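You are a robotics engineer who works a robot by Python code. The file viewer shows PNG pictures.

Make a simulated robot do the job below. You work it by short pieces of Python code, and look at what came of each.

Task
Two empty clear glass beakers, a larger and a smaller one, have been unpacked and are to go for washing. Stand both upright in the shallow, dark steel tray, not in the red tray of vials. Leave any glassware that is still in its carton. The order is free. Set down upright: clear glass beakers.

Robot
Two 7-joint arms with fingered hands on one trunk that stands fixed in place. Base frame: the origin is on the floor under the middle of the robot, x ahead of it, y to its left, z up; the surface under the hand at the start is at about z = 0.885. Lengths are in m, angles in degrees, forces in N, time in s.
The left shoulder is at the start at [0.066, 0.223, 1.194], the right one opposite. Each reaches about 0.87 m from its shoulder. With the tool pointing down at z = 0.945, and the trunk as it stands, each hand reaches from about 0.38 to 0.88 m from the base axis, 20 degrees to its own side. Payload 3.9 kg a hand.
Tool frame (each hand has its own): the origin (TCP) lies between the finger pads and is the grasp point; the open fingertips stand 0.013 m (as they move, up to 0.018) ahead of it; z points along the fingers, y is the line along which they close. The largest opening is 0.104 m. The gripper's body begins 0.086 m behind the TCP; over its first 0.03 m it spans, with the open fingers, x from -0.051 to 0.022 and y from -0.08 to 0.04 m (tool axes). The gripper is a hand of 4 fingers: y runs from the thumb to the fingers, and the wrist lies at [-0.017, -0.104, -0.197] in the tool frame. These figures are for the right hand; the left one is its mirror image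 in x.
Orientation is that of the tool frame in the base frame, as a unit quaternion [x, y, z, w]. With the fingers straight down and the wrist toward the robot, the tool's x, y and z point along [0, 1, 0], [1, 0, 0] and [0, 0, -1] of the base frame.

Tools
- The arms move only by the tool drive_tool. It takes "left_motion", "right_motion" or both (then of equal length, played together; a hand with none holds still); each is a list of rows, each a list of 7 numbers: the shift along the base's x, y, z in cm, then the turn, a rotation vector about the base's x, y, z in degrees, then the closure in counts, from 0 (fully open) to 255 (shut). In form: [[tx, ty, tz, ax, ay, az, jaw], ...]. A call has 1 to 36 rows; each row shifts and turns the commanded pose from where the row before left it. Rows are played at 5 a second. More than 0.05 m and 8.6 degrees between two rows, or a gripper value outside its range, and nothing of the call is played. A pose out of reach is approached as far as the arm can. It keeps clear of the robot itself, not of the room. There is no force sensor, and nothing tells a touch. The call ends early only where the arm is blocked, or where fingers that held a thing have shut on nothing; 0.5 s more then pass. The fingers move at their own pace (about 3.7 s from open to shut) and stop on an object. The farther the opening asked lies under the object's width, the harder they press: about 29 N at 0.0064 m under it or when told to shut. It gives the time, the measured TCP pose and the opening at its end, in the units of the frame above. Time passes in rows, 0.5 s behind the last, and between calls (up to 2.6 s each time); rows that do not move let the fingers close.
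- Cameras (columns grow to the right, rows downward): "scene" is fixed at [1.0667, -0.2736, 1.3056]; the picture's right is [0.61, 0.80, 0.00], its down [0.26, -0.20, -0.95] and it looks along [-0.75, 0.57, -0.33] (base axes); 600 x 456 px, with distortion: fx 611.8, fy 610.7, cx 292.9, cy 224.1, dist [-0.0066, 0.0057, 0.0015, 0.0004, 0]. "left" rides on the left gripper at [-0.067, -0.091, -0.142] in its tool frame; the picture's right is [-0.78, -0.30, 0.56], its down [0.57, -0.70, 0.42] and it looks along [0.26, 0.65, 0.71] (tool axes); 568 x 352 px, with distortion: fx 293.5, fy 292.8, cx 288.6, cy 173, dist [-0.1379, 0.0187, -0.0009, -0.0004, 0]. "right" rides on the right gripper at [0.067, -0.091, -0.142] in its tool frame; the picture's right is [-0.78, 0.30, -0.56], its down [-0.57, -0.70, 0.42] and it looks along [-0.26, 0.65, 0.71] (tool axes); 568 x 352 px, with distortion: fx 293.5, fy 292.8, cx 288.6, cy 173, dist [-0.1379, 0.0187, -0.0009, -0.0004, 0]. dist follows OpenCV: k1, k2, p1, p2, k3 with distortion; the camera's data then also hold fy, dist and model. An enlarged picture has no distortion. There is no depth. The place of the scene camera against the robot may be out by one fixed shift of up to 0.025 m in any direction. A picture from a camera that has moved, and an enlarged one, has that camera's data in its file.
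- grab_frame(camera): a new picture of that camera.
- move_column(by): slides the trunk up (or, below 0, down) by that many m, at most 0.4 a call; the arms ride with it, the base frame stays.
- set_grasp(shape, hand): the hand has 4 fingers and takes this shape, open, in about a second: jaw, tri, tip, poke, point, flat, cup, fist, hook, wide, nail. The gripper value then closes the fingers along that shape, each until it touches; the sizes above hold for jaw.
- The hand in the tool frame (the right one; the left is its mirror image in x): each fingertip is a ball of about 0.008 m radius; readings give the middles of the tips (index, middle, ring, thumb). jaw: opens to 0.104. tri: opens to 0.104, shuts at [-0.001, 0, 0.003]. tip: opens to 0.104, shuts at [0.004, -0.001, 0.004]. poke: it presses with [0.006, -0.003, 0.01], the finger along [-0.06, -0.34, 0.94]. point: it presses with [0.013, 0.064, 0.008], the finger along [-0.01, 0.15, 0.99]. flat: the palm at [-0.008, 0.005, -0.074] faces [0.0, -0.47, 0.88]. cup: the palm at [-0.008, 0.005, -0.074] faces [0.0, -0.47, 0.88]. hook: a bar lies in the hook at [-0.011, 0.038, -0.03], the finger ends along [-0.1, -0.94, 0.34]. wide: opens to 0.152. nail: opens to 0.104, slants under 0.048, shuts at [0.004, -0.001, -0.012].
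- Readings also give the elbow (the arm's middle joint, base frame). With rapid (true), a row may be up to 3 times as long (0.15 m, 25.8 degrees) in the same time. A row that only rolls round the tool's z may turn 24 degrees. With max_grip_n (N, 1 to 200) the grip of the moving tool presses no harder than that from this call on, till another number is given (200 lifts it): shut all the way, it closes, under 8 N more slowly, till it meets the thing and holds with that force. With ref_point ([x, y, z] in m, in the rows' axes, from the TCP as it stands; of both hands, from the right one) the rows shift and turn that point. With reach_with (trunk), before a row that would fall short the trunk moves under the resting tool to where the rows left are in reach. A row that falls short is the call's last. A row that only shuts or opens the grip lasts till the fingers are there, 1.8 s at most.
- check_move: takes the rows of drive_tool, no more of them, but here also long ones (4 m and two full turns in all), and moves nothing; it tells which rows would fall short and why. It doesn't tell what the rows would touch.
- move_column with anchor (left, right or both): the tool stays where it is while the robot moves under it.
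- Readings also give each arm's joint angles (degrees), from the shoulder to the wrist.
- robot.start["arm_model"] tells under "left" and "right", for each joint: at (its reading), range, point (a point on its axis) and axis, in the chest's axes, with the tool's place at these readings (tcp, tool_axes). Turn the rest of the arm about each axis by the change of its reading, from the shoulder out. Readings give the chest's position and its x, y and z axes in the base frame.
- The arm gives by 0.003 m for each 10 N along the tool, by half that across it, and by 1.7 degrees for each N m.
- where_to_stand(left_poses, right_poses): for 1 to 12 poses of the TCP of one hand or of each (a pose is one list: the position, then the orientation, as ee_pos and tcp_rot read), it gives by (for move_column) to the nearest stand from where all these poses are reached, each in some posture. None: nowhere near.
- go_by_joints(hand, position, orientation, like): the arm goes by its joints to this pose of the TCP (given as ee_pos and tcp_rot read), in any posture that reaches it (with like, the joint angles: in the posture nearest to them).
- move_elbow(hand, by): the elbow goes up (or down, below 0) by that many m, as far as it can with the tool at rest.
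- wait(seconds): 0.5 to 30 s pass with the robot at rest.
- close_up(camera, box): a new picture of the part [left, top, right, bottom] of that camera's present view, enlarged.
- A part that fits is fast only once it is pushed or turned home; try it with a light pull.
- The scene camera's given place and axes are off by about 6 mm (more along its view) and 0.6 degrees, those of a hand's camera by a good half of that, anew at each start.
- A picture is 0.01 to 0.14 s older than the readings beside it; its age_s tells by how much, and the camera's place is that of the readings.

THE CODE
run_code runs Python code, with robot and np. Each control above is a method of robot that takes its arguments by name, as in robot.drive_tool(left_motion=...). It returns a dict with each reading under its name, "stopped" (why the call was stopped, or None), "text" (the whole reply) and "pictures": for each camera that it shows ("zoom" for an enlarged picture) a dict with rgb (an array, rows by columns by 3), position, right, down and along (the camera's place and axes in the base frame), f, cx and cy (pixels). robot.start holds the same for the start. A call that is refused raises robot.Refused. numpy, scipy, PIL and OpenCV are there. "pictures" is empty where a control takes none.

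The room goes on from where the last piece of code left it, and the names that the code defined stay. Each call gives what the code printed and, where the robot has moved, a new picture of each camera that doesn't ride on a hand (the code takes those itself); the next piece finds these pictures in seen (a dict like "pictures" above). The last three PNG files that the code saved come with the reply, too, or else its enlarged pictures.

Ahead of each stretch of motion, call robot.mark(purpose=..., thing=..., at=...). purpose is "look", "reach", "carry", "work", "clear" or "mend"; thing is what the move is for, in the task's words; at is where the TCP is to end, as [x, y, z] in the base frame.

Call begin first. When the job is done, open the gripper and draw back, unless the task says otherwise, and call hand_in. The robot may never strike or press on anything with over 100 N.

Request:
begin()

```text
The code runs in /workdir/runs/start0.
clock: 0.0
left_ee_pos: [0.3555, 0.4931, 1.2001]
left_tcp_rot: [0.707, 0.707, 0.0, 0.0]
left_gripper_width: 0.1036
left_shape: jaw
left_fingertips: [[-0.0114, 0.0597, 0.0029], [0.0111, 0.0596, 0.0038], [0.0352, 0.0599, -0.0002], [0.0001, -0.0601, 0.0007]]
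left_joint angles: [-10.4, 67.2, 63.0, 125.7, 87.1, -109.3, 14.3]
left_elbow: [0.0488, 0.4999, 1.1081]
right_ee_pos: [0.5837, 0.0437, 1.1315]
right_tcp_rot: [0.707, 0.707, 0.001, 0.0]
right_gripper_width: 0.1033
right_shape: jaw
right_fingertips: [[0.012, 0.0584, 0.0026], [-0.0111, 0.0599, 0.0042], [-0.0347, 0.0583, 0.0001], [0.0, -0.0601, 0.0012]]
right_joint angles: [95.1, 40.7, -63.5, 85.2, -113.0, 86.9, -116.8]
right_elbow: [0.3642, -0.2913, 1.2781]
trunk travel left (down, up): [-0.647, 0.293]
chest position: [0.0001, 0.0007, 1.1936]
chest axes: [[1.0, 0.0, -0.0002], [0.0, 1.0, -0.0002], [0.0002, 0.0002, 1.0]]
at 0 s; pictures: scene
```

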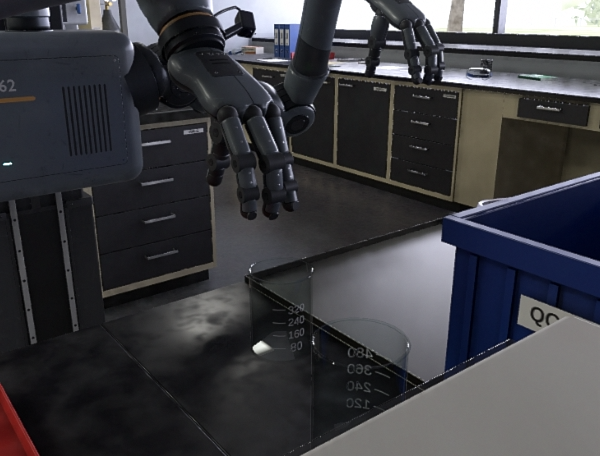

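```python
from PIL import Image
import cv2
print(robot.start.keys())
def sv(p,name,s=1):
    im=Image.fromarray(p['rgb'])
    if s!=1: im=im.resize((int(im.width*s),int(im.height*s)),Image.LANCZOS)
    im.save(name)
P0={}
for c in ['scene','left','right']:
    r=robot.grab_frame(camera=c)
    p=r['pictures'][c]
    P0[c]=p
    print(c,{k:v for k,v in p.items() if k!='rgb'})
    sv(p,c+'0.png',2)
print(robot.start['arm_model'])
```

```text
dict_keys(['stopped', 'text', 'clock', 'left_ee_pos', 'left_tcp_rot', 'left_gripper_width', 'left_shape', 'left_fingertips', 'left_joint angles', 'left_elbow', 'right_ee_pos', 'right_tcp_rot', 'right_gripper_width', 'right_shape', 'right_fingertips', 'right_joint angles', 'right_elbow', 'trunk travel left (down, up)', 'chest position', 'chest axes', 'pictures', 'arm_model'])
scene {'position': array([ 1.0667, -0.2736,  1.3056]), 'right': array([0.6059, 0.7955, 0.    ]), 'down': array([ 0.2598, -0.1979, -0.9452]), 'along': array([-0.7519,  0.5727, -0.3266]), 'f': 611.8, 'cx': 292.9, 'cy': 224.1, 'fy': 610.7, 'dist': array([-0.0066,  0.0057,  0.0015,  0.0004,  0.    ]), 'model': 'radial', 'age_s': 0.026}
left {'position': array([0.263 , 0.4228, 1.3426]), 'right': array([-0.2964, -0.7762, -0.5565]), 'down': array([-0.701 ,  0.5725, -0.4252]), 'along': array([ 0.6486,  0.2641, -0.7138]), 'f': 293.5, 'cx': 288.6, 'cy': 173.0, 'fy': 292.8, 'dist': array([-0.1379,  0.0187, -0.0009, -0.0004,  0.    ]), 'model': 'radial', 'age_s': 0.026}
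right {'position': array([0.4949, 0.1116, 1.2721]), 'right': array([ 0.2952, -0.7763,  0.557 ]), 'down': array([-0.7019, -0.5717, -0.4248]), 'along': array([ 0.6482, -0.2656, -0.7136]), 'f': 293.5, 'cx': 288.6, 'cy': 173.0, 'fy': 292.8, 'dist': array([-0.1379,  0.0187, -0.0009, -0.0004,  0.    ]), 'model': 'radial', 'age_s': 0.042}
{'left': {'at': [-10.41, 67.16, 62.97, 125.7, 87.12, -109.34, 14.28], 'range': [[-66.0, 170.0], [-23.0, 147.0], [-147.0, 147.0], [2.0, 144.0], [-164.0, 164.0], [-115.0, 115.0], [-172.0, 172.0]], 'point': [[0.0698, 0.1533, 0.0001], [0.0661, 0.2228, 0.0004], [0.056, 0.3024, -0.0323], [0.0495, 0.4995, -0.087], [0.1145, 0.5028, 0.0054], [0.2496, 0.5085, 0.2034], [0.2827, 0.5085, 0.1595]], 'axis': [[0.0, -0.9553, -0.2957], [0.9836, 0.0534, -0.1725], [0.1162, -0.9185, 0.3779], [0.8133, -0.1304, -0.567], [-0.5308, 0.2328, -0.8149], [-0.1971, -0.9691, -0.1485], [-0.6019, 0.0001, 0.7985]], 'slides': [False, False, False, False, False, False, False], 'tcp': [0.3541, 0.4917, 0.0069], 'tool_axes': [[0.0002, 1.0, 0.0], [1.0, -0.0002, 0.0001], [0.0001, 0.0, -1.0]]}, 'right': {'at': [95.06, 40.72, -63.53, 85.22, -113.01, 86.89, -116.77], 'range': [[-66.0, 170.0], [-23.0, 147.0], [-147.0, 147.0], [2.0, 144.0], [-164.0, 164.0], [-115.0, 115.0], [-172.0, 172.0]], 'point': [[0.0698, -0.1537, 0.0001], [0.0903, -0.2166, 0.0214], [0.1695, -0.2477, 0.0384], [0.3638, -0.2925, 0.0842], [0.4328, -0.2082, 0.1143], [0.4797, 0.0262, 0.134], [0.5128, 0.0262, 0.09]], 'axis': [[0.0, -0.9554, 0.2954], [0.0884, -0.2942, -0.9516], [0.9132, -0.3575, 0.1954], [-0.2564, -0.1317, 0.9575], [0.3917, 0.8915, 0.2275], [-0.7131, 0.4504, -0.5372], [0.6018, 0.0003, -0.7986]], 'slides': [False, False, False, False, False, False, False], 'tcp': [0.5841, 0.0431, -0.0626], 'tool_axes': [[-0.0003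, 1.0, 0.0002], [1.0, 0.0003, 0.0], [0.0, 0.0002, -1.0]]}}
at 0 s; pictures: scene0.png, left0.png, right0.png
```

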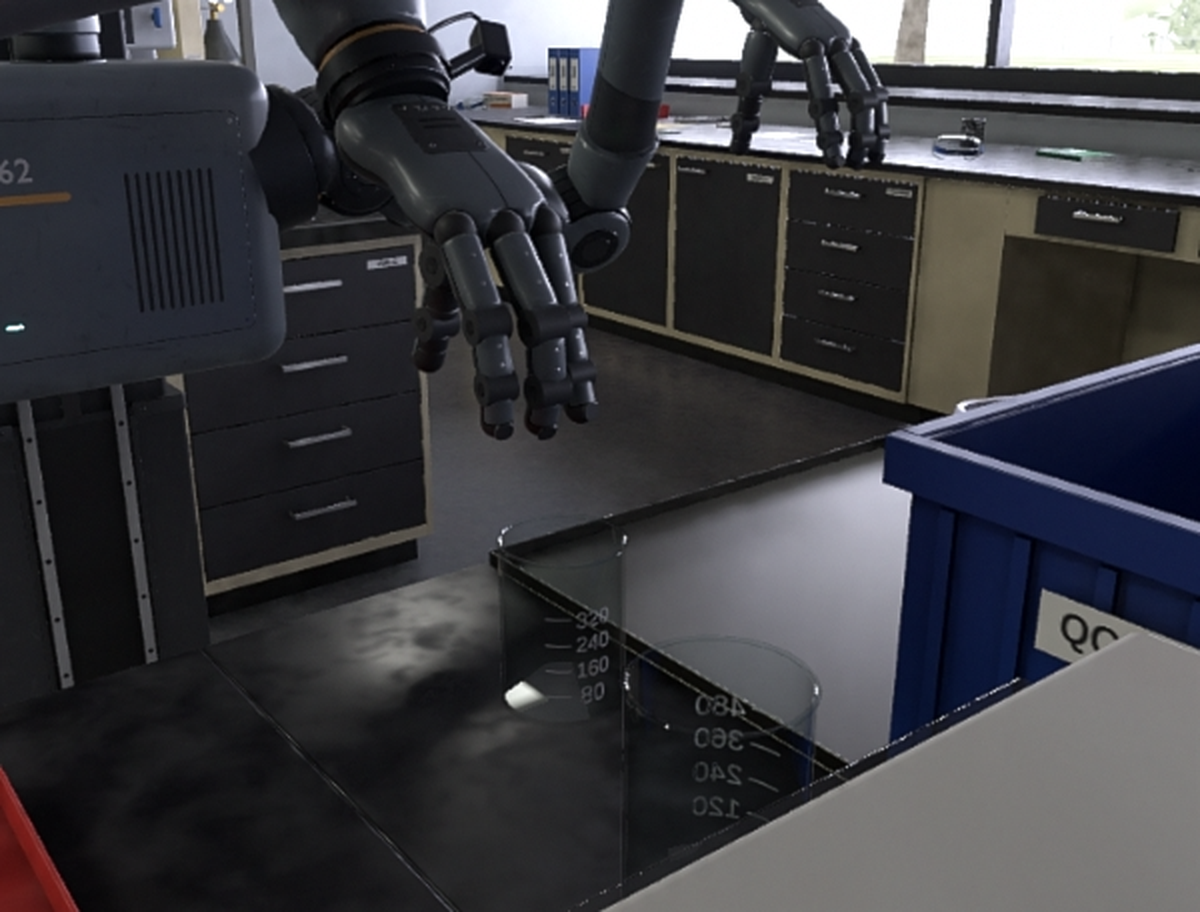

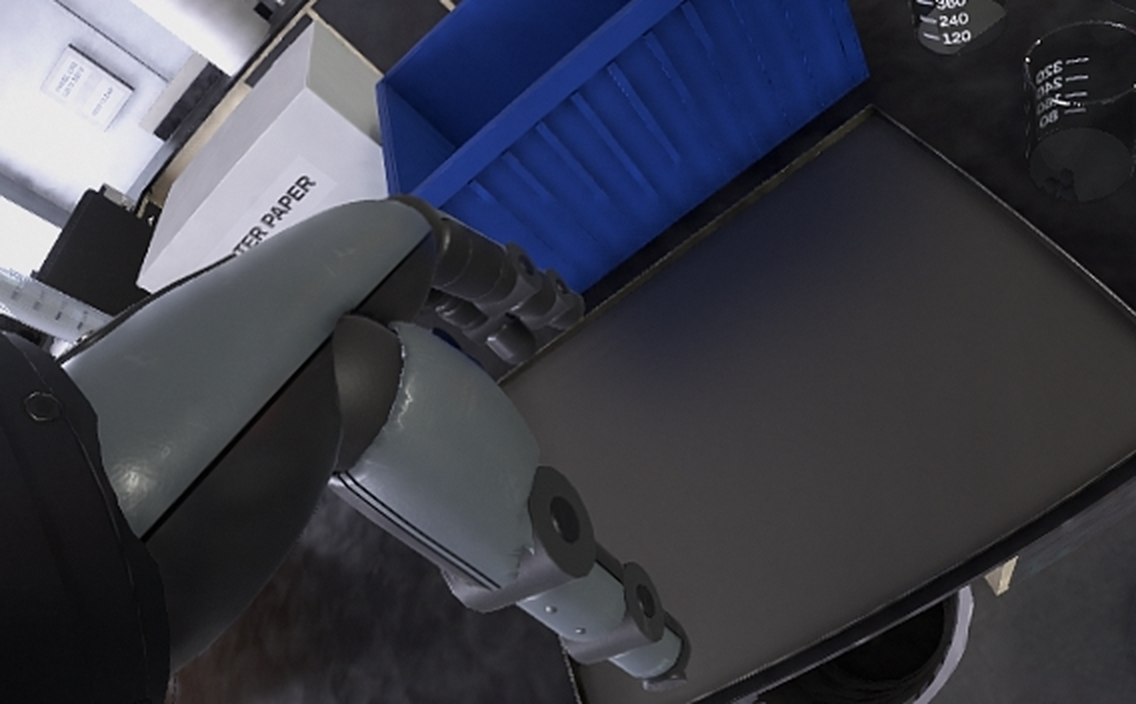

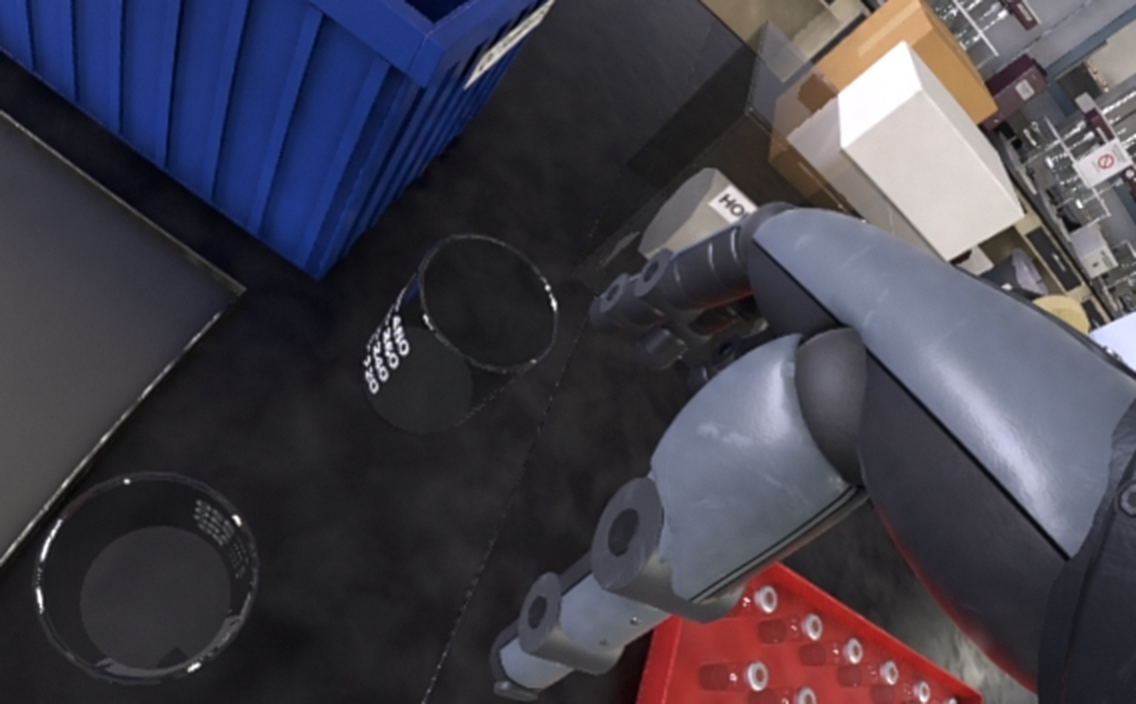

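```python
def ray(p,u,v):
    f=p['f'];fy=p.get('fy',f)
    if 'dist' in p and p['dist'] is not None:
        K=np.array([[f,0,p['cx']],[0,fy,p['cy']],[0,0,1.]])
        x,y=cv2.undistortPointsIter(np.array([[[u,v]]],float),K,np.array(p['dist'],float),None,None,(3,100,1e-9))[0,0]
    else: x=(u-p['cx'])/f;y=(v-p['cy'])/fy
    d=x*p['right']+y*p['down']+p['along'];return d/np.linalg.norm(d)
def hit(p,u,v,z):
    d=ray(p,u,v);return p['position']+d*(z-p['position'][2])/d[2]
def proj(p,X):
    X=np.atleast_2d(X)-p['position']
    z=X@p['along'];x=X@p['right']/z;y=X@p['down']/z
    if 'dist' in p and p['dist'] is not None:
        k1,k2,p1,p2,k3=p['dist'];r2=x*x+y*y;g=1+k1*r2+k2*r2**2+k3*r2**3
        x,y=x*g+2*p1*x*y+p2*(r2+2*x*x),y*g+p1*(r2+2*y*y)+2*p2*x*y
    return np.c_[p['f']*x+p['cx'],p.get('fy',p['f'])*y+p['cy']]
def zoom(c,box,name,gamma=0.65):
    p=robot.close_up(camera=c,box=box)['pictures']['zoom']
    im=(255*(p['rgb']/255.)**gamma).astype(np.uint8)
    Image.fromarray(im).save(name)
    print(name,p['rgb'].shape,{k:v for k,v in p.items() if k!='rgb'})
    return p
zA=zoom('scene',[225,230,425,430],'zA.png')
zB=zoom('right',[0,215,150,352],'zB.png')
zC=zoom('right',[165,100,300,235],'zC.png')
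```

```text
zA.png (453, 600, 3) {'position': array([ 1.0667, -0.2736,  1.3056]), 'right': array([0.6059, 0.7955, 0.    ]), 'down': array([ 0.2598, -0.1979, -0.9452]), 'along': array([-0.7519,  0.5727, -0.3266]), 'f': 1384.2, 'cx': 227.3, 'cy': -13.3, 'age_s': 0.026}
zB.png (351, 568, 3) {'position': array([0.4949, 0.1116, 1.2721]), 'right': array([ 0.2952, -0.7763,  0.557 ]), 'down': array([-0.7019, -0.5717, -0.4248]), 'along': array([ 0.6482, -0.2656, -0.7136]), 'f': 559.1, 'cx': 708.7, 'cy': -83.3, 'age_s': 0.042}
zC.png (351, 568, 3) {'position': array([0.4949, 0.1116, 1.2721]), 'right': array([ 0.2952, -0.7763,  0.557 ]), 'down': array([-0.7019, -0.5717, -0.4248]), 'along': array([ 0.6482, -0.2656, -0.7136]), 'f': 736.2, 'cx': 429.8, 'cy': 189.7, 'age_s': 0.042}
at 0 s; pictures: zA.png, zB.png, zC.png
```

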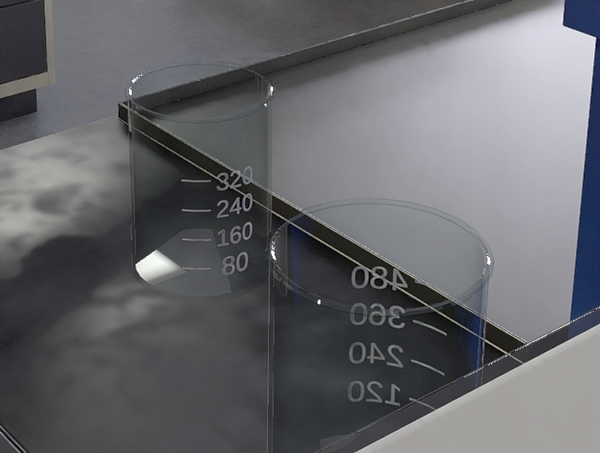

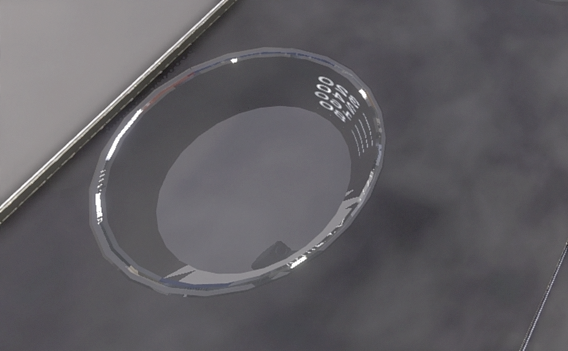

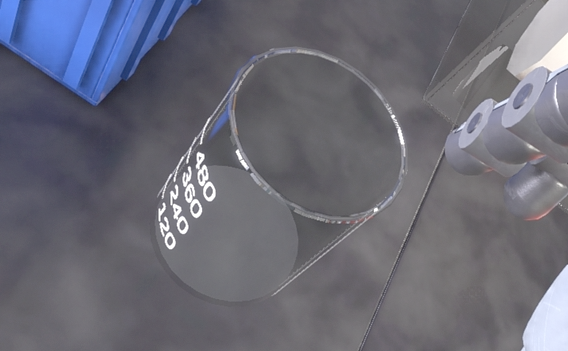

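```python
from scipy.optimize import least_squares
def circ(p,pts,z):
    Q=np.array([hit(p,u,v,z) for u,v in pts])[:,:2]
    s=least_squares(lambda a:np.linalg.norm(Q-a[:2],axis=1)-a[2],[*Q.mean(0),0.04])
    return np.round(s.x,4),round(float(np.std(s.fun)),4)
rimS_B=[(89,205),(98,163),(137,103),(190,68),(270,47),(330,59),(370,93),(385,135),(374,185),(340,234),(290,273),(240,291),(185,296),(130,280),(100,248)]
baseS_B=[(156,210),(172,163),(220,121),(280,106),(325,118),(351,160),(340,205),(200,271),(170,250)]
rimS_A=[(125,92),(150,71),(200,63),(250,71),(274,91),(250,114),(200,122),(150,114)]
rimL_C=[(229,110),(240,70),(280,47),(330,55),(380,92),(405,140),(404,185),(380,211),(340,223),(295,214),(255,182),(235,148)]
baseL_C=[(156,225),(165,262),(190,291),(235,305),(275,294)]
baseL_Ci=[(298,240),(285,200),(260,176),(225,165),(180,280),(230,302),(280,285),(160,235)]
rimL_A=[(268,253),(300,213),(375,198),(450,215),(493,260),(470,295),(400,315),(320,305),(280,280)]
for z in [0.97,0.98,0.99,1.0,1.01,1.02]:
    print(z,'S',circ(zB,rimS_B,z),circ(zA,rimS_A,z),'L',circ(zC,rimL_C,z),circ(zA,rimL_A,z))
for z in [0.88,0.885,0.89]:
    print(z,circ(zB,baseS_B,z),circ(zC,baseL_C,z),circ(zC,baseL_Ci,z))
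zD=zoom('left',[420,0,568,120],'zD.png')
for z in [0.885,0.9,0.91]:
    print(z,'tray corner FR',hit(P0['right'],245/2,290/2,z),hit(P0['left'],871/2,105/2,z))
    print('tray NR',hit(zA,119,103,z))
    print('tray left edges',[hit(P0['left'],u/2,v/2,z).round(3) for u,v in [(500,381),(1136,318),(1136,452),(700,703),(563,645),(580,700)]])
```

```text
0.97 S (array([0.518 , 0.1376, 0.0452]), 0.0003) (array([0.4388, 0.1836, 0.045 ]), 0.0004) L (array([0.7573, 0.0686, 0.0538]), 0.0007) (array([0.6469, 0.1371, 0.054 ]), 0.0009)
0.98 S (array([0.5172, 0.1367, 0.0437]), 0.0003) (array([0.4575, 0.17  , 0.0437]), 0.0004) L (array([0.7486, 0.07  , 0.052 ]), 0.0007) (array([0.6594, 0.1249, 0.0524]), 0.0009)
0.99 S (array([0.5164, 0.1358, 0.0422]), 0.0003) (array([0.4762, 0.1563, 0.0423]), 0.0004) L (array([0.7399, 0.0714, 0.0502]), 0.0007) (array([0.6719, 0.1126, 0.0508]), 0.0009)
1.0 S (array([0.5157, 0.135 , 0.0407]), 0.0002) (array([0.4949, 0.1427, 0.041 ]), 0.0004) L (array([0.7312, 0.0728, 0.0484]), 0.0007) (array([0.6844, 0.1004, 0.0492]), 0.0008)
1.01 S (array([0.5149, 0.1341, 0.0392]), 0.0002) (array([0.5136, 0.1291, 0.0396]), 0.0003) L (array([0.7225, 0.0743, 0.0467]), 0.0006) (array([0.6969, 0.0881, 0.0476]), 0.0008)
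1.02 S (array([0.5141, 0.1333, 0.0377]), 0.0002) (array([0.5323, 0.1155, 0.0383]), 0.0003) L (array([0.7139, 0.0757, 0.0449]), 0.0006) (array([0.7094, 0.0759, 0.046 ]), 0.0008)
0.88 (array([0.5169, 0.1353, 0.0389]), 0.0002) (array([0.7264, 0.0714, 0.0439]), 0.0002) (array([0.729 , 0.0725, 0.0441]), 0.0009)
0.885 (array([0.5166, 0.135 , 0.0384]), 0.0002) (array([0.7234, 0.0719, 0.0433]), 0.0002) (array([0.726 , 0.073 , 0.0436]), 0.0008)
0.89 (array([0.5163, 0.1347, 0.0379]), 0.0002) (array([0.7205, 0.0724, 0.0428]), 0.0002) (array([0.723 , 0.0735, 0.043 ]), 0.0008)
zD.png (351, 568, 3) {'position': array([0.263 , 0.4228, 1.3426]), 'right': array([-0.2964, -0.7762, -0.5565]), 'down': array([-0.701 ,  0.5725, -0.4252]), 'along': array([ 0.6486,  0.2641, -0.7138]), 'f': 641.7, 'cx': -245.6, 'cy': 470.9, 'age_s': 0.026}
0.885 tray corner FR [0.70478436 0.20912224 0.885     ] [0.7056612  0.20050092 0.885     ]
tray NR [0.26129456 0.23797162 0.885     ]
tray left edges [array([0.707, 0.698, 0.885]), array([0.388, 0.203, 0.885]), array([0.317, 0.268, 0.885]), array([0.315, 0.613, 0.885]), array([0.403, 0.713, 0.885]), array([0.355, 0.713, 0.885])]
0.9 tray corner FR [0.69665141 0.20534328 0.9       ] [0.69115089 0.20778783 0.9       ]
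tray NR [0.290018   0.21972727 0.9       ]
tray left edges [array([0.692, 0.689, 0.9  ]), array([0.384, 0.21 , 0.9  ]), array([0.315, 0.273, 0.9  ]), array([0.313, 0.607, 0.9  ]), array([0.399, 0.704, 0.9  ]), array([0.352, 0.703, 0.9  ])]
0.91 tray corner FR [0.69122944 0.20282398 0.91      ] [0.68147735 0.21264576 0.91      ]
tray NR [0.30916697 0.20756437 0.91      ]
tray left edges [array([0.682, 0.683, 0.91 ]), array([0.381, 0.215, 0.91 ]), array([0.314, 0.277, 0.91 ]), array([0.312, 0.603, 0.91 ]), array([0.396, 0.697, 0.91 ]), array([0.35 , 0.697, 0.91 ])]
at 0 s; pictures: zD.png
```

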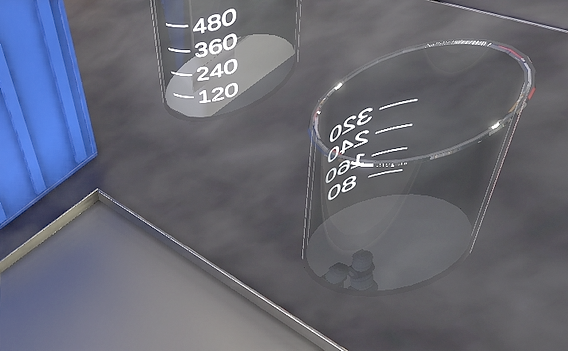

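```python
rimS_D=[(309,130),(325,97),(370,63),(430,43),(480,40),(520,52),(535,80),(522,110),(480,141),(430,161),(380,169),(340,163),(318,150)]
baseS_D=[(303,258),(320,283),(360,295),(410,291),(450,272),(470,252)]
baseL_D=[(165,102),(185,118),(215,119),(260,103),(290,77),(297,60)]
for z in [0.99,0.995,1.0,1.005,1.01]:
    print(z,circ(zD,rimS_D,z),circ(zB,rimS_B,z))
for z in [0.88,0.885,0.89]:
    print(z,circ(zD,baseS_D,z),circ(zD,baseL_D,z))
def tri(*obs):
    A=np.zeros((3,3));b=np.zeros(3)
    for p,u,v in obs:
        d=ray(p,u,v);M=np.eye(3)-np.outer(d,d);A+=M;b+=M@p['position']
    X=np.linalg.solve(A,b)
    return X.round(4),[round(float(np.linalg.norm(np.cross(X-p['position'],ray(p,u,v)))),4) for p,u,v in obs]
print('bin top corner',tri((P0['scene'],886/2,436/2),(P0['right'],428/2,38/2)))
print('bin lip low corner',tri((P0['scene'],884/2,482/2),(P0['right'],424/2,86/2)))
print('bin base corner',hit(P0['right'],318/2,280/2,.885),hit(P0['left'],869/2,76/2,.885))
zE=zoom('right',[260,0,480,170],'zE.png')
zF=zoom('scene',[260,250,600,456],'zF.png')
zG=zoom('right',[120,0,320,150],'zG.png')
```

```text
0.99 (array([0.5152, 0.1315, 0.042 ]), 0.0005) (array([0.5164, 0.1358, 0.0422]), 0.0003)
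0.995 (array([0.5116, 0.1357, 0.0414]), 0.0005) (array([0.516 , 0.1354, 0.0415]), 0.0002)
1.0 (array([0.508 , 0.1398, 0.0408]), 0.0005) (array([0.5157, 0.135 , 0.0407]), 0.0002)
1.005 (array([0.5045, 0.1439, 0.0402]), 0.0005) (array([0.5153, 0.1345, 0.04  ]), 0.0002)
1.01 (array([0.5009, 0.1481, 0.0396]), 0.0005) (array([0.5149, 0.1341, 0.0392]), 0.0002)
0.88 (array([0.5152, 0.1313, 0.0399]), 0.0002) (array([0.7228, 0.0699, 0.0443]), 0.0004)
0.885 (array([0.5124, 0.1344, 0.0395]), 0.0002) (array([0.7178, 0.0737, 0.0438]), 0.0004)
0.89 (array([0.5097, 0.1376, 0.0391]), 0.0002) (array([0.7129, 0.0775, 0.0433]), 0.0004)
bin top corner (array([0.7182, 0.1708, 1.1241]), [0.0016, 0.0016])
bin lip low corner (array([0.7223, 0.1649, 1.102 ]), [0.0005, 0.0005])
bin base corner [0.74604101 0.17637336 0.885     ] [0.74127055 0.17565599 0.885     ]
zE.png (351, 568, 3) {'position': array([0.4949, 0.1116, 1.2721]), 'right': array([ 0.2952, -0.7763,  0.557 ]), 'down': array([-0.7019, -0.5717, -0.4248]), 'along': array([ 0.6482, -0.2656, -0.7136]), 'f': 533.1, 'cx': 114.0, 'cy': 356.4, 'age_s': 0.042}
zF.png (453, 600, 3) {'position': array([ 1.0667, -0.2736,  1.3056]), 'right': array([0.6059, 0.7955, 0.    ]), 'down': array([ 0.2598, -0.1979, -0.9452]), 'along': array([-0.7519,  0.5727, -0.3266]), 'f': 1079.0, 'cx': 58.0, 'cy': 40.7, 'age_s': 0.026}
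zG.png (351, 568, 3) {'position': array([0.4949, 0.1116, 1.2721]), 'right': array([ 0.2952, -0.7763,  0.557 ]), 'down': array([-0.7019, -0.5717, -0.4248]), 'along': array([ 0.6482, -0.2656, -0.7136]), 'f': 607.7, 'cx': 443.6, 'cy': 398.8, 'age_s': 0.042}
at 0 s; pictures: zE.png, zF.png, zG.png
```

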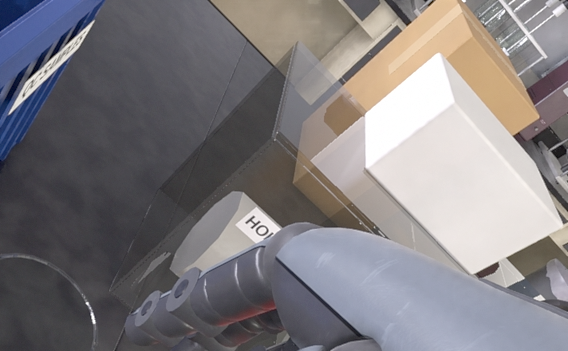

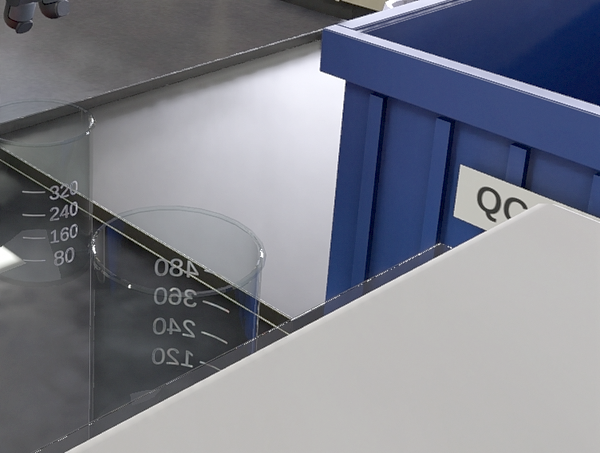

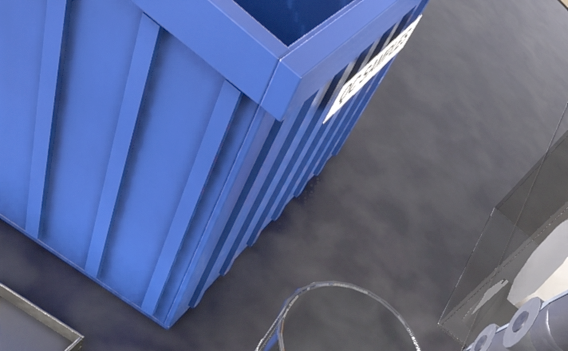

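```python
print('case base corner',hit(zE,109,291,.885),hit(zE,160,188,.885))
print('case top corner',tri((zE,274,137),(zF,441,243)))
print('white top corner',tri((zE,440,53),(zF,541,203)))
for uv in [(274,137),(298,41),(385,236)]: print(hit(zE,*uv,1.11))
for uv in [(282,57),(235,5),(360,0)]: print('bin rim',hit(zG,*uv,1.124))
for uv in [(412,192),(560,72),(656,0)]: print('bin rim L',hit(P0['left'],uv[0]/2,uv[1]/2,1.124))
for uv in [(780,562),(655,630),(980,692)]: print('red',hit(P0['right'],uv[0]/2,uv[1]/2,.92))
print(robot.start['text'])
help(robot.check_move)
```

```text
case base corner [0.91964061 0.00233833 0.885     ] [1.14721595e+00 8.70276406e-04 8.85000000e-01]
case top corner (array([0.8957, 0.0103, 1.1286]), [0.0021, 0.0021])
white top corner (array([ 0.9688, -0.058 ,  1.2092]), [0.0149, 0.0149])
[ 0.94232131 -0.0032603   1.11      ]
[ 1.19448108 -0.00564374  1.11      ]
[ 0.95854915 -0.14577146  1.11      ]
bin rim [0.72425498 0.17399567 1.124     ]
bin rim [0.73056186 0.19896231 1.124     ]
bin rim [0.80421834 0.17425346 1.124     ]
bin rim L [0.72099846 0.58846942 1.124     ]
bin rim L [0.70539153 0.42785029 1.124     ]
bin rim L [0.6950783  0.33888277 1.124     ]
red [ 0.7473334  -0.28585177  0.92      ]
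red [ 0.6335601  -0.16177768  0.92      ]
red [ 0.74745608 -0.68033661  0.92      ]
clock: 0.0
left_ee_pos: [0.3555, 0.4931, 1.2001]
left_tcp_rot: [0.707, 0.707, 0.0, 0.0]
left_gripper_width: 0.1036
left_shape: jaw
left_fingertips: [[-0.0114, 0.0597, 0.0029], [0.0111, 0.0596, 0.0038], [0.0352, 0.0599, -0.0002], [0.0001, -0.0601, 0.0007]]
left_joint angles: [-10.4, 67.2, 63.0, 125.7, 87.1, -109.3, 14.3]
left_elbow: [0.0488, 0.4999, 1.1081]
right_ee_pos: [0.5837, 0.0437, 1.1315]
right_tcp_rot: [0.707, 0.707, 0.001, 0.0]
right_gripper_width: 0.1033
right_shape: jaw
right_fingertips: [[0.012, 0.0584, 0.0026], [-0.0111, 0.0599, 0.0042], [-0.0347, 0.0583, 0.0001], [0.0, -0.0601, 0.0012]]
right_joint angles: [95.1, 40.7, -63.5, 85.2, -113.0, 86.9, -116.8]
right_elbow: [0.3642, -0.2913, 1.2781]
trunk travel left (down, up): [-0.647, 0.293]
chest position: [0.0001, 0.0007, 1.1936]
chest axes: [[1.0, 0.0, -0.0002], [0.0, 1.0, -0.0002], [0.0002, 0.0002, 1.0]]
Help on function call in module __main__:

call(**given)
at 0 s; pictures: none, as the robot has not moved
```

```python
from scipy.spatial.transform import Rotation as Rot
R0=Rot.from_matrix(np.array([[0,1,0],[1,0,0],[0,0,-1.]]).T)
def Q(yaw): return (Rot.from_euler('z',yaw,degrees=True)*R0)
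st=robot.start
tcp=np.array(st['right_ee_pos'])
def hit_toolx(p,u,v,x):
    d=R0.inv().apply(ray(p,u,v));o=R0.inv().apply(p['position']-tcp)
    return (o+d*(x-o[0])/d[0]).round(4)
for n,uv,x in [('thumb tip',(515,668),0),('thumb IP',(540,610),.011),('thumb MCP',(622,530),.014),('idx tip',(603,315),.012),('idx DIP',(613,292),.021),('idx PIP',(653,272),.023)]:
    print(n,hit_toolx(P0['right'],uv[0]/2,uv[1]/2,x))
print(proj(P0['right'],tcp+R0.apply(st['right_fingertips']))*2)
print(proj(P0['scene'],tcp+R0.apply(st['right_fingertips']))*2)
poses=[([.514,.135,1.04],25),([.514,.135,.968],25),([.514,.135,1.02],25),([.45,.35,1.02],40),([.45,.35,.968],40),([.45,.35,1.05],40),([.72,.073,1.06],10),([.72,.073,.98],10),([.72,.073,1.03],10),([.6,.13,1.03],25),([.58,.305,1.03],35),([.58,.305,.98],35),([.58,.305,1.08],35)]
rows=[];p=tcp.copy();y=0
for q,yy in poses:
    rows.append([*((np.array(q)-p)*100),0,0,yy-y,0]);p=np.array(q);y=yy
print(robot.check_move(right_motion=[[float(a) for a in r] for r in rows])['text'])
zH=zoom('scene',[170,70,330,230],'zH.png')
zI=zoom('scene',[350,0,460,90],'zI.png')
zJ=zoom('left',[410,35,470,80],'zJ.png')
```

```text
thumb tip [ 0.     -0.0607 -0.0045]
thumb IP [ 0.011  -0.053  -0.0285]
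thumb MCP [ 0.014  -0.0414 -0.0551]
idx tip [ 0.012   0.0561 -0.0023]
idx DIP [ 0.021   0.043  -0.0252]
idx PIP [ 0.023   0.0297 -0.0508]
[[596.77001062 316.98469786]
 [642.42802337 352.09248109]
 [694.10072982 385.57263116]
 [504.81404262 665.60246761]]
[[595.9532058  429.92485884]
 [557.47083458 443.79747122]
 [511.86152637 444.55291095]
 [440.97401683 376.18751329]]
every row is in reach
right fingertips at the last pose, as now bent (base frame): [[0.622, 0.348, 1.077], [0.636, 0.33, 1.076], [0.649, 0.31, 1.08], [0.531, 0.27, 1.079]]
zH.png (453, 600, 3) {'position': array([ 1.0667, -0.2736,  1.3056]), 'right': array([0.6059, 0.7955, 0.    ]), 'down': array([ 0.2598, -0.1979, -0.9452]), 'along': array([-0.7519,  0.5727, -0.3266]), 'f': 1726.2, 'cx': 421.2, 'cy': 436.3, 'age_s': 0.026}
zI.png (453, 600, 3) {'position': array([ 1.0667, -0.2736,  1.3056]), 'right': array([0.6059, 0.7955, 0.    ]), 'down': array([ 0.2598, -0.1979, -0.9452]), 'along': array([-0.7519,  0.5727, -0.3266]), 'f': 3058.9, 'cx': -261.3, 'cy': 1125.7, 'age_s': 0.026}
zJ.png (351, 568, 3) {'position': array([0.263 , 0.4228, 1.3426]), 'right': array([-0.2964, -0.7762, -0.5565]), 'down': array([-0.701 ,  0.5725, -0.4252]), 'along': array([ 0.6486,  0.2641, -0.7138]), 'f': 1873.9, 'cx': -756.5, 'cy': 969.5, 'age_s': 0.026}
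at 0 s; pictures: scene, zH.png, zI.png, zJ.png
```

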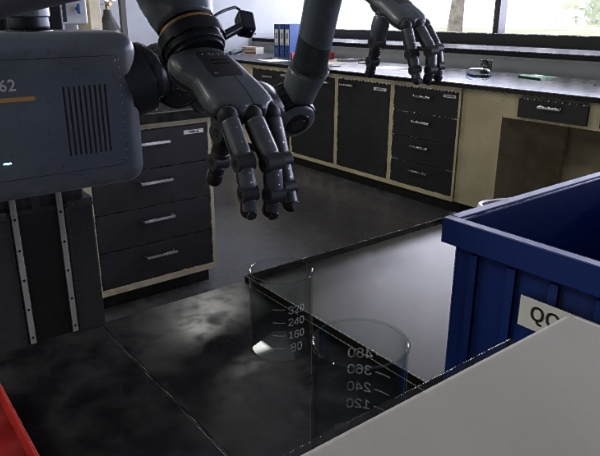

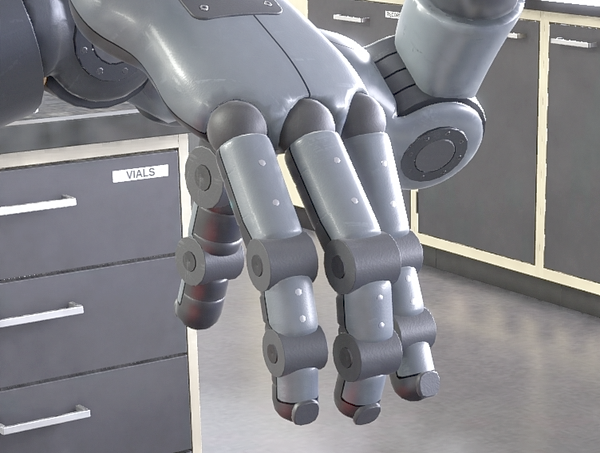

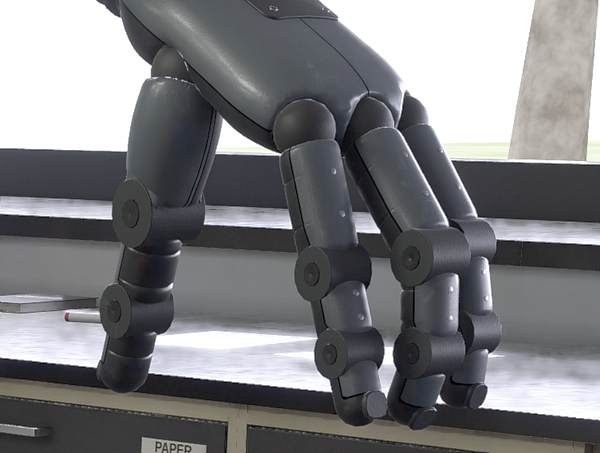

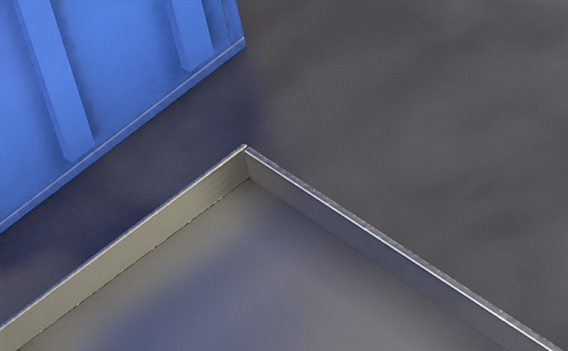

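```python
def hity(p,u,v,y):
    d=ray(p,u,v);return p['position']+d*(y-p['position'][1])/d[1]
lt=np.array(st['left_ee_pos'])
for n,uv,x in [('th tip',(124,369),0),('th IP',(114,311),-.011),('th MCP',(129,213),-.013),('ix tip',(356,405),-.0114),('ix DIP',(328,353),-.020),('ix PIP',(311,272),-.021),('ix MCP',(304,128),-.012)]:
    print(n,R0.inv().apply(hity(zI,*uv,lt[1]+x)-lt).round(4))
for n,uv,x in [('th tip',(200,308),0),('th IP',(188,260),-.011),('th MCP',(202,177),-.013),('ring tip',(295,402),-.035),('ring DIP',(272,354),-.043),('ring PIP',(258,265),-.044),('ring MCP',(237,128),-.033),('mid tip',(357,402),-.011),('mid DIP',(344,355),-.02),('mid PIP',(336,266),-.021),('mid MCP',(308,128),-.011)]:
    print(n,R0.inv().apply(hity(zH,*uv,tcp[1]+x)-tcp).round(4))
a=hit(zJ,245,147,.899);d=ray(zJ,250,178);o=zJ['position']
t=(a-o)[:2]@d[:2]/(d[:2]@d[:2]);print(a,o+t*d)
```

```text
th tip [-0.     -0.0746 -0.007 ]
th IP [-0.011  -0.0693 -0.0273]
th MCP [-0.013  -0.0619 -0.0597]
ix tip [-0.0114  0.0421 -0.0049]
ix DIP [-0.02    0.0368 -0.021 ]
ix PIP [-0.021   0.0286 -0.0452]
ix MCP [-0.012   0.0138 -0.0879]
th tip [ 0.     -0.0718 -0.0066]
th IP [-0.011  -0.0598 -0.0289]
th MCP [-0.013  -0.0437 -0.0621]
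ring tip [-0.035   0.0467 -0.0065]
ring DIP [-0.043   0.0467 -0.0237]
ring PIP [-0.044   0.0417 -0.0511]
ring MCP [-0.033   0.014  -0.0884]
mid tip [-0.011   0.0465 -0.0017]
mid DIP [-0.02    0.0525 -0.0206]
mid PIP [-0.021   0.0503 -0.0491]
mid MCP [-0.011   0.0212 -0.0872]
[0.69222916 0.20652641 0.899     ] [0.69248303 0.20703175 0.88707976]
at 0 s; pictures: none, as the robot has not moved
```

```python
from scipy.interpolate import BSpline
cur={'p':np.array(st['right_ee_pos'],float),'yaw':0.,'jaw':0.}
def path(ctrl,n,jaw=None):
    C=np.array([[*cur['p'],cur['yaw']]]+[list(c) for c in ctrl],float)
    k=min(2,len(C)-1)
    kn=np.r_[[0]*k,np.linspace(0,1,len(C)-k+1),[1]*k]
    S=BSpline(kn,C,k)(np.linspace(0,1,600))
    L=np.r_[0,np.cumsum(np.linalg.norm(np.diff(S*[1,1,1,.001],axis=0),axis=1)+1e-12)]
    t=np.linspace(0,1,n+1);s=(3*t**2-2*t**3)*L[-1]
    W=np.c_[[np.interp(s,L,S[:,i]) for i in range(4)]].T
    j1=cur['jaw'] if jaw is None else jaw
    J=cur['jaw']+(j1-cur['jaw'])*np.clip(t[1:]*1.5,0,1)
    D=np.diff(W,axis=0)
    rows=[[float(d[0]*100),float(d[1]*100),float(d[2]*100),0.,0.,float(d[3]),int(round(j))] for d,j in zip(D,J)]
    return rows,W,j1
def show(r):
    print('stopped',r['stopped'],'t',r['clock'])
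    for k in ['right_ee_pos','right_tcp_rot','right_gripper_width','right_fingertips','right_joint angles','right_elbow','chest position']: print(' ',k,r[k])
def go(ctrl,n,jaw=None,**kw):
    rows,W,j=path(ctrl,n,jaw)
    r=robot.drive_tool(right_motion=rows,**kw)
    cur['p']=W[-1,:3].copy();cur['yaw']=W[-1,3];cur['jaw']=j
    show(r);return r
robot.mark(purpose='reach',thing='smaller glass beaker',at=[.514,.135,.976])
show(robot.set_grasp(shape='wide',hand='right'))
r=go([[.514,.135,1.10,25],[.514,.135,1.03,25]],9,jaw=40)
pr=robot.grab_frame(camera='right')['pictures']['right'];sv(pr,'r1.png',2)
z1=zoom('left',[420,0,568,120],'z1.png')
z2=zoom('scene',[200,190,380,370],'z2.png')
```

```text
stopped None t 0.9
  right_ee_pos [0.5837, 0.0438, 1.1316]
  right_tcp_rot [0.707, 0.707, 0.001, 0.0]
  right_gripper_width 0.1487
  right_fingertips [[0.0155, 0.082, -0.0126], [-0.0111, 0.0822, -0.012], [-0.0369, 0.0782, -0.0132], [-0.0001, -0.083, -0.0144]]
  right_joint angles [95.1, 40.7, -63.5, 85.2, -113.0, 86.9, -116.8]
  right_elbow [0.3642, -0.2913, 1.2781]
  chest position [0.0001, 0.0007, 1.1936]
stopped None t 3.2
  right_ee_pos [0.5159, 0.1337, 1.0281]
  right_tcp_rot [0.537, 0.844, 0.0, 0.001]
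  right_gripper_width 0.1283
  right_fingertips [[0.0144, 0.0707, -0.0041], [-0.0111, 0.0717, -0.0027], [-0.0357, 0.072, -0.0066], [0.0002, -0.0728, -0.0045]]
  right_joint angles [88.2, 32.7, -68.6, 92.6, -117.2, 72.1, -123.8]
  right_elbow [0.3754, -0.2635, 1.2294]
  chest position [-0.0, 0.0008, 1.1936]
z1.png (351, 568, 3) {'position': array([0.2632, 0.4231, 1.3424]), 'right': array([-0.2965, -0.7762, -0.5564]), 'down': array([-0.701 ,  0.5725, -0.4252]), 'along': array([ 0.6486,  0.264 , -0.7139]), 'f': 641.7, 'cx': -245.6, 'cy': 470.9, 'age_s': 0.021}
z2.png (453, 600, 3) {'position': array([ 1.0667, -0.2736,  1.3056]), 'right': array([0.6059, 0.7955, 0.    ]), 'down': array([ 0.2598, -0.1979, -0.9452]), 'along': array([-0.7519,  0.5727, -0.3266]), 'f': 1538.5, 'cx': 307.2, 'cy': 85.8, 'age_s': 0.02}
at 3 s; pictures: scene, r1.png, z1.png, z2.png
```

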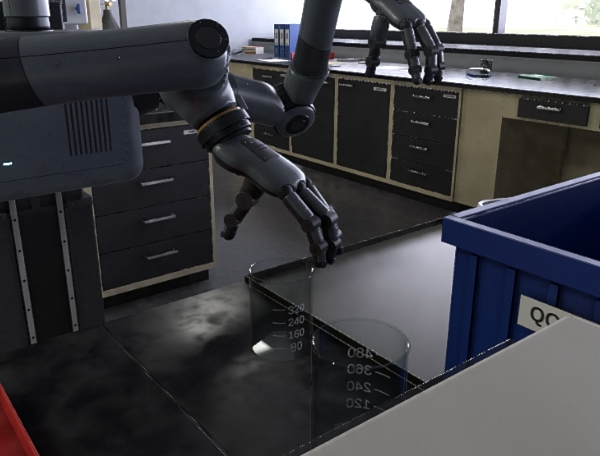

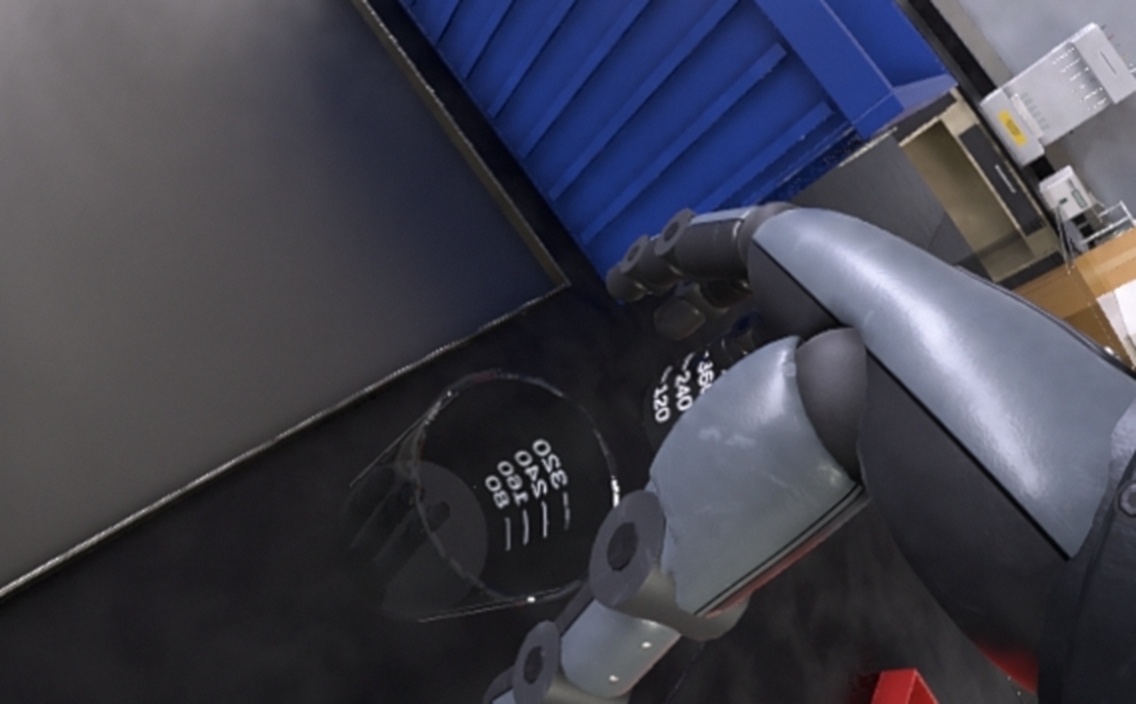

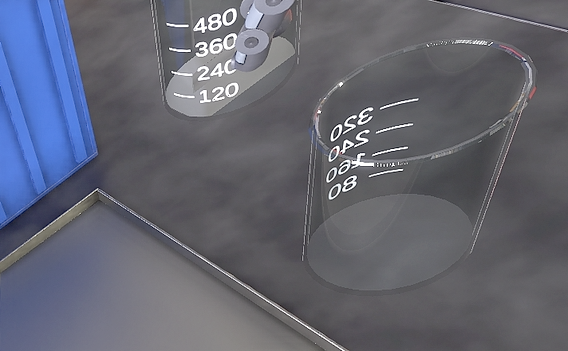

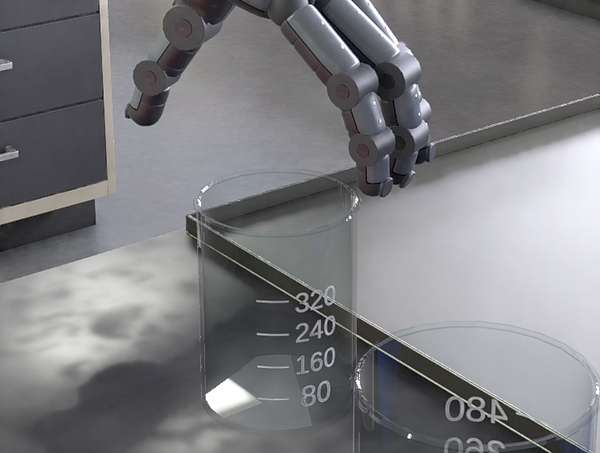

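```python
pts=[(412,470),(428,412),(480,372),(535,377),(585,408),(612,455),(620,492),(570,592),(520,603),(470,587),(430,535)]
for z in [.99,.995,1.0]: print(z,circ(pr,[(u/2,v/2) for u,v in pts],z))
print('bin corner',tri((pr,893/2,88/2),(P0['right'],428/2,38/2)))
print('tray corner',tri((pr,571/2,285/2),(P0['right'],245/2,290/2)))
```

```text
0.99 (array([0.5235, 0.1349, 0.0428]), 0.0005)
0.995 (array([0.5202, 0.1355, 0.0416]), 0.0005)
1.0 (array([0.5169, 0.1361, 0.0404]), 0.0005)
bin corner (array([0.7276, 0.1764, 1.1203]), [0.0024, 0.0024])
tray corner (array([0.6927, 0.2042, 0.9076]), [0.0007, 0.0007])
at 3 s; pictures: none, as the robot has not moved
```

```python
rows,W,j=path([[.514,.138,.980,25]],6,jaw=62)
rows+=[[0,0,0,0,0,0,255]]*2
r=robot.drive_tool(right_motion=rows,max_grip_n=12)
cur['p']=W[-1,:3].copy();cur['jaw']=255
show(r);print(r['text'])
gS=r
pr2=robot.grab_frame(camera='right')['pictures']['right'];sv(pr2,'r1.png',2)
z1=zoom('left',[420,0,568,120],'z1.png')
z2=zoom('scene',[200,190,380,370],'z2.png')
```

```text
stopped None t 7.5
  right_ee_pos [0.5146, 0.1377, 0.9786]
  right_tcp_rot [0.537, 0.844, 0.001, 0.001]
  right_gripper_width 0.078
  right_fingertips [[0.0104, 0.0414, 0.0043], [-0.0105, 0.04, 0.0036], [-0.0332, 0.0347, -0.0002], [-0.0005, -0.0497, 0.0034]]
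  right_joint angles [85.1, 30.9, -72.3, 92.5, -121.8, 68.6, -120.9]
  right_elbow [0.3761, -0.262, 1.2096]
  chest position [-0.0, 0.0008, 1.1936]
clock: 7.5
left_ee_pos: [0.3556, 0.4933, 1.1999]
left_tcp_rot: [0.707, 0.707, 0.0, 0.0]
left_gripper_width: 0.1036
left_shape: jaw
left_fingertips: [[-0.0114, 0.0597, 0.0029], [0.0111, 0.0596, 0.0038], [0.0352, 0.0599, -0.0002], [0.0001, -0.0601, 0.0007]]
left_joint angles: [-10.4, 67.2, 62.9, 125.7, 87.1, -109.3, 14.2]
left_elbow: [0.0488, 0.4999, 1.1081]
right_ee_pos: [0.5146, 0.1377, 0.9786]
right_tcp_rot: [0.537, 0.844, 0.001, 0.001]
right_gripper_width: 0.078
right_shape: wide
right_fingertips: [[0.0104, 0.0414, 0.0043], [-0.0105, 0.04, 0.0036], [-0.0332, 0.0347, -0.0002], [-0.0005, -0.0497, 0.0034]]
right_joint angles: [85.1, 30.9, -72.3, 92.5, -121.8, 68.6, -120.9]
right_elbow: [0.3761, -0.262, 1.2096]
right joints allow a turn about the tool's z of: [110.0, -30.0]
trunk travel left (down, up): [-0.647, 0.293]
chest position: [-0.0, 0.0008, 1.1936]
chest axes: [[1.0, 0.0, -0.0001], [0.0, 1.0, -0.0002], [0.0001, 0.0002, 1.0]]
z1.png (351, 568, 3) {'position': array([0.2632, 0.4231, 1.3424]), 'right': array([-0.2965, -0.7762, -0.5564]), 'down': array([-0.701 ,  0.5725, -0.4252]), 'along': array([ 0.6486,  0.264 , -0.7139]), 'f': 641.7, 'cx': -245.6, 'cy': 470.9, 'age_s': 0.03}
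z2.png (453, 600, 3) {'position': array([ 1.0667, -0.2736,  1.3056]), 'right': array([0.6059, 0.7955, 0.    ]), 'down': array([ 0.2598, -0.1979, -0.9452]), 'along': array([-0.7519,  0.5727, -0.3266]), 'f': 1538.5, 'cx': 307.2, 'cy': 85.8, 'age_s': 0.03}
at 7 s; pictures: scene, r1.png, z1.png, z2.png
```

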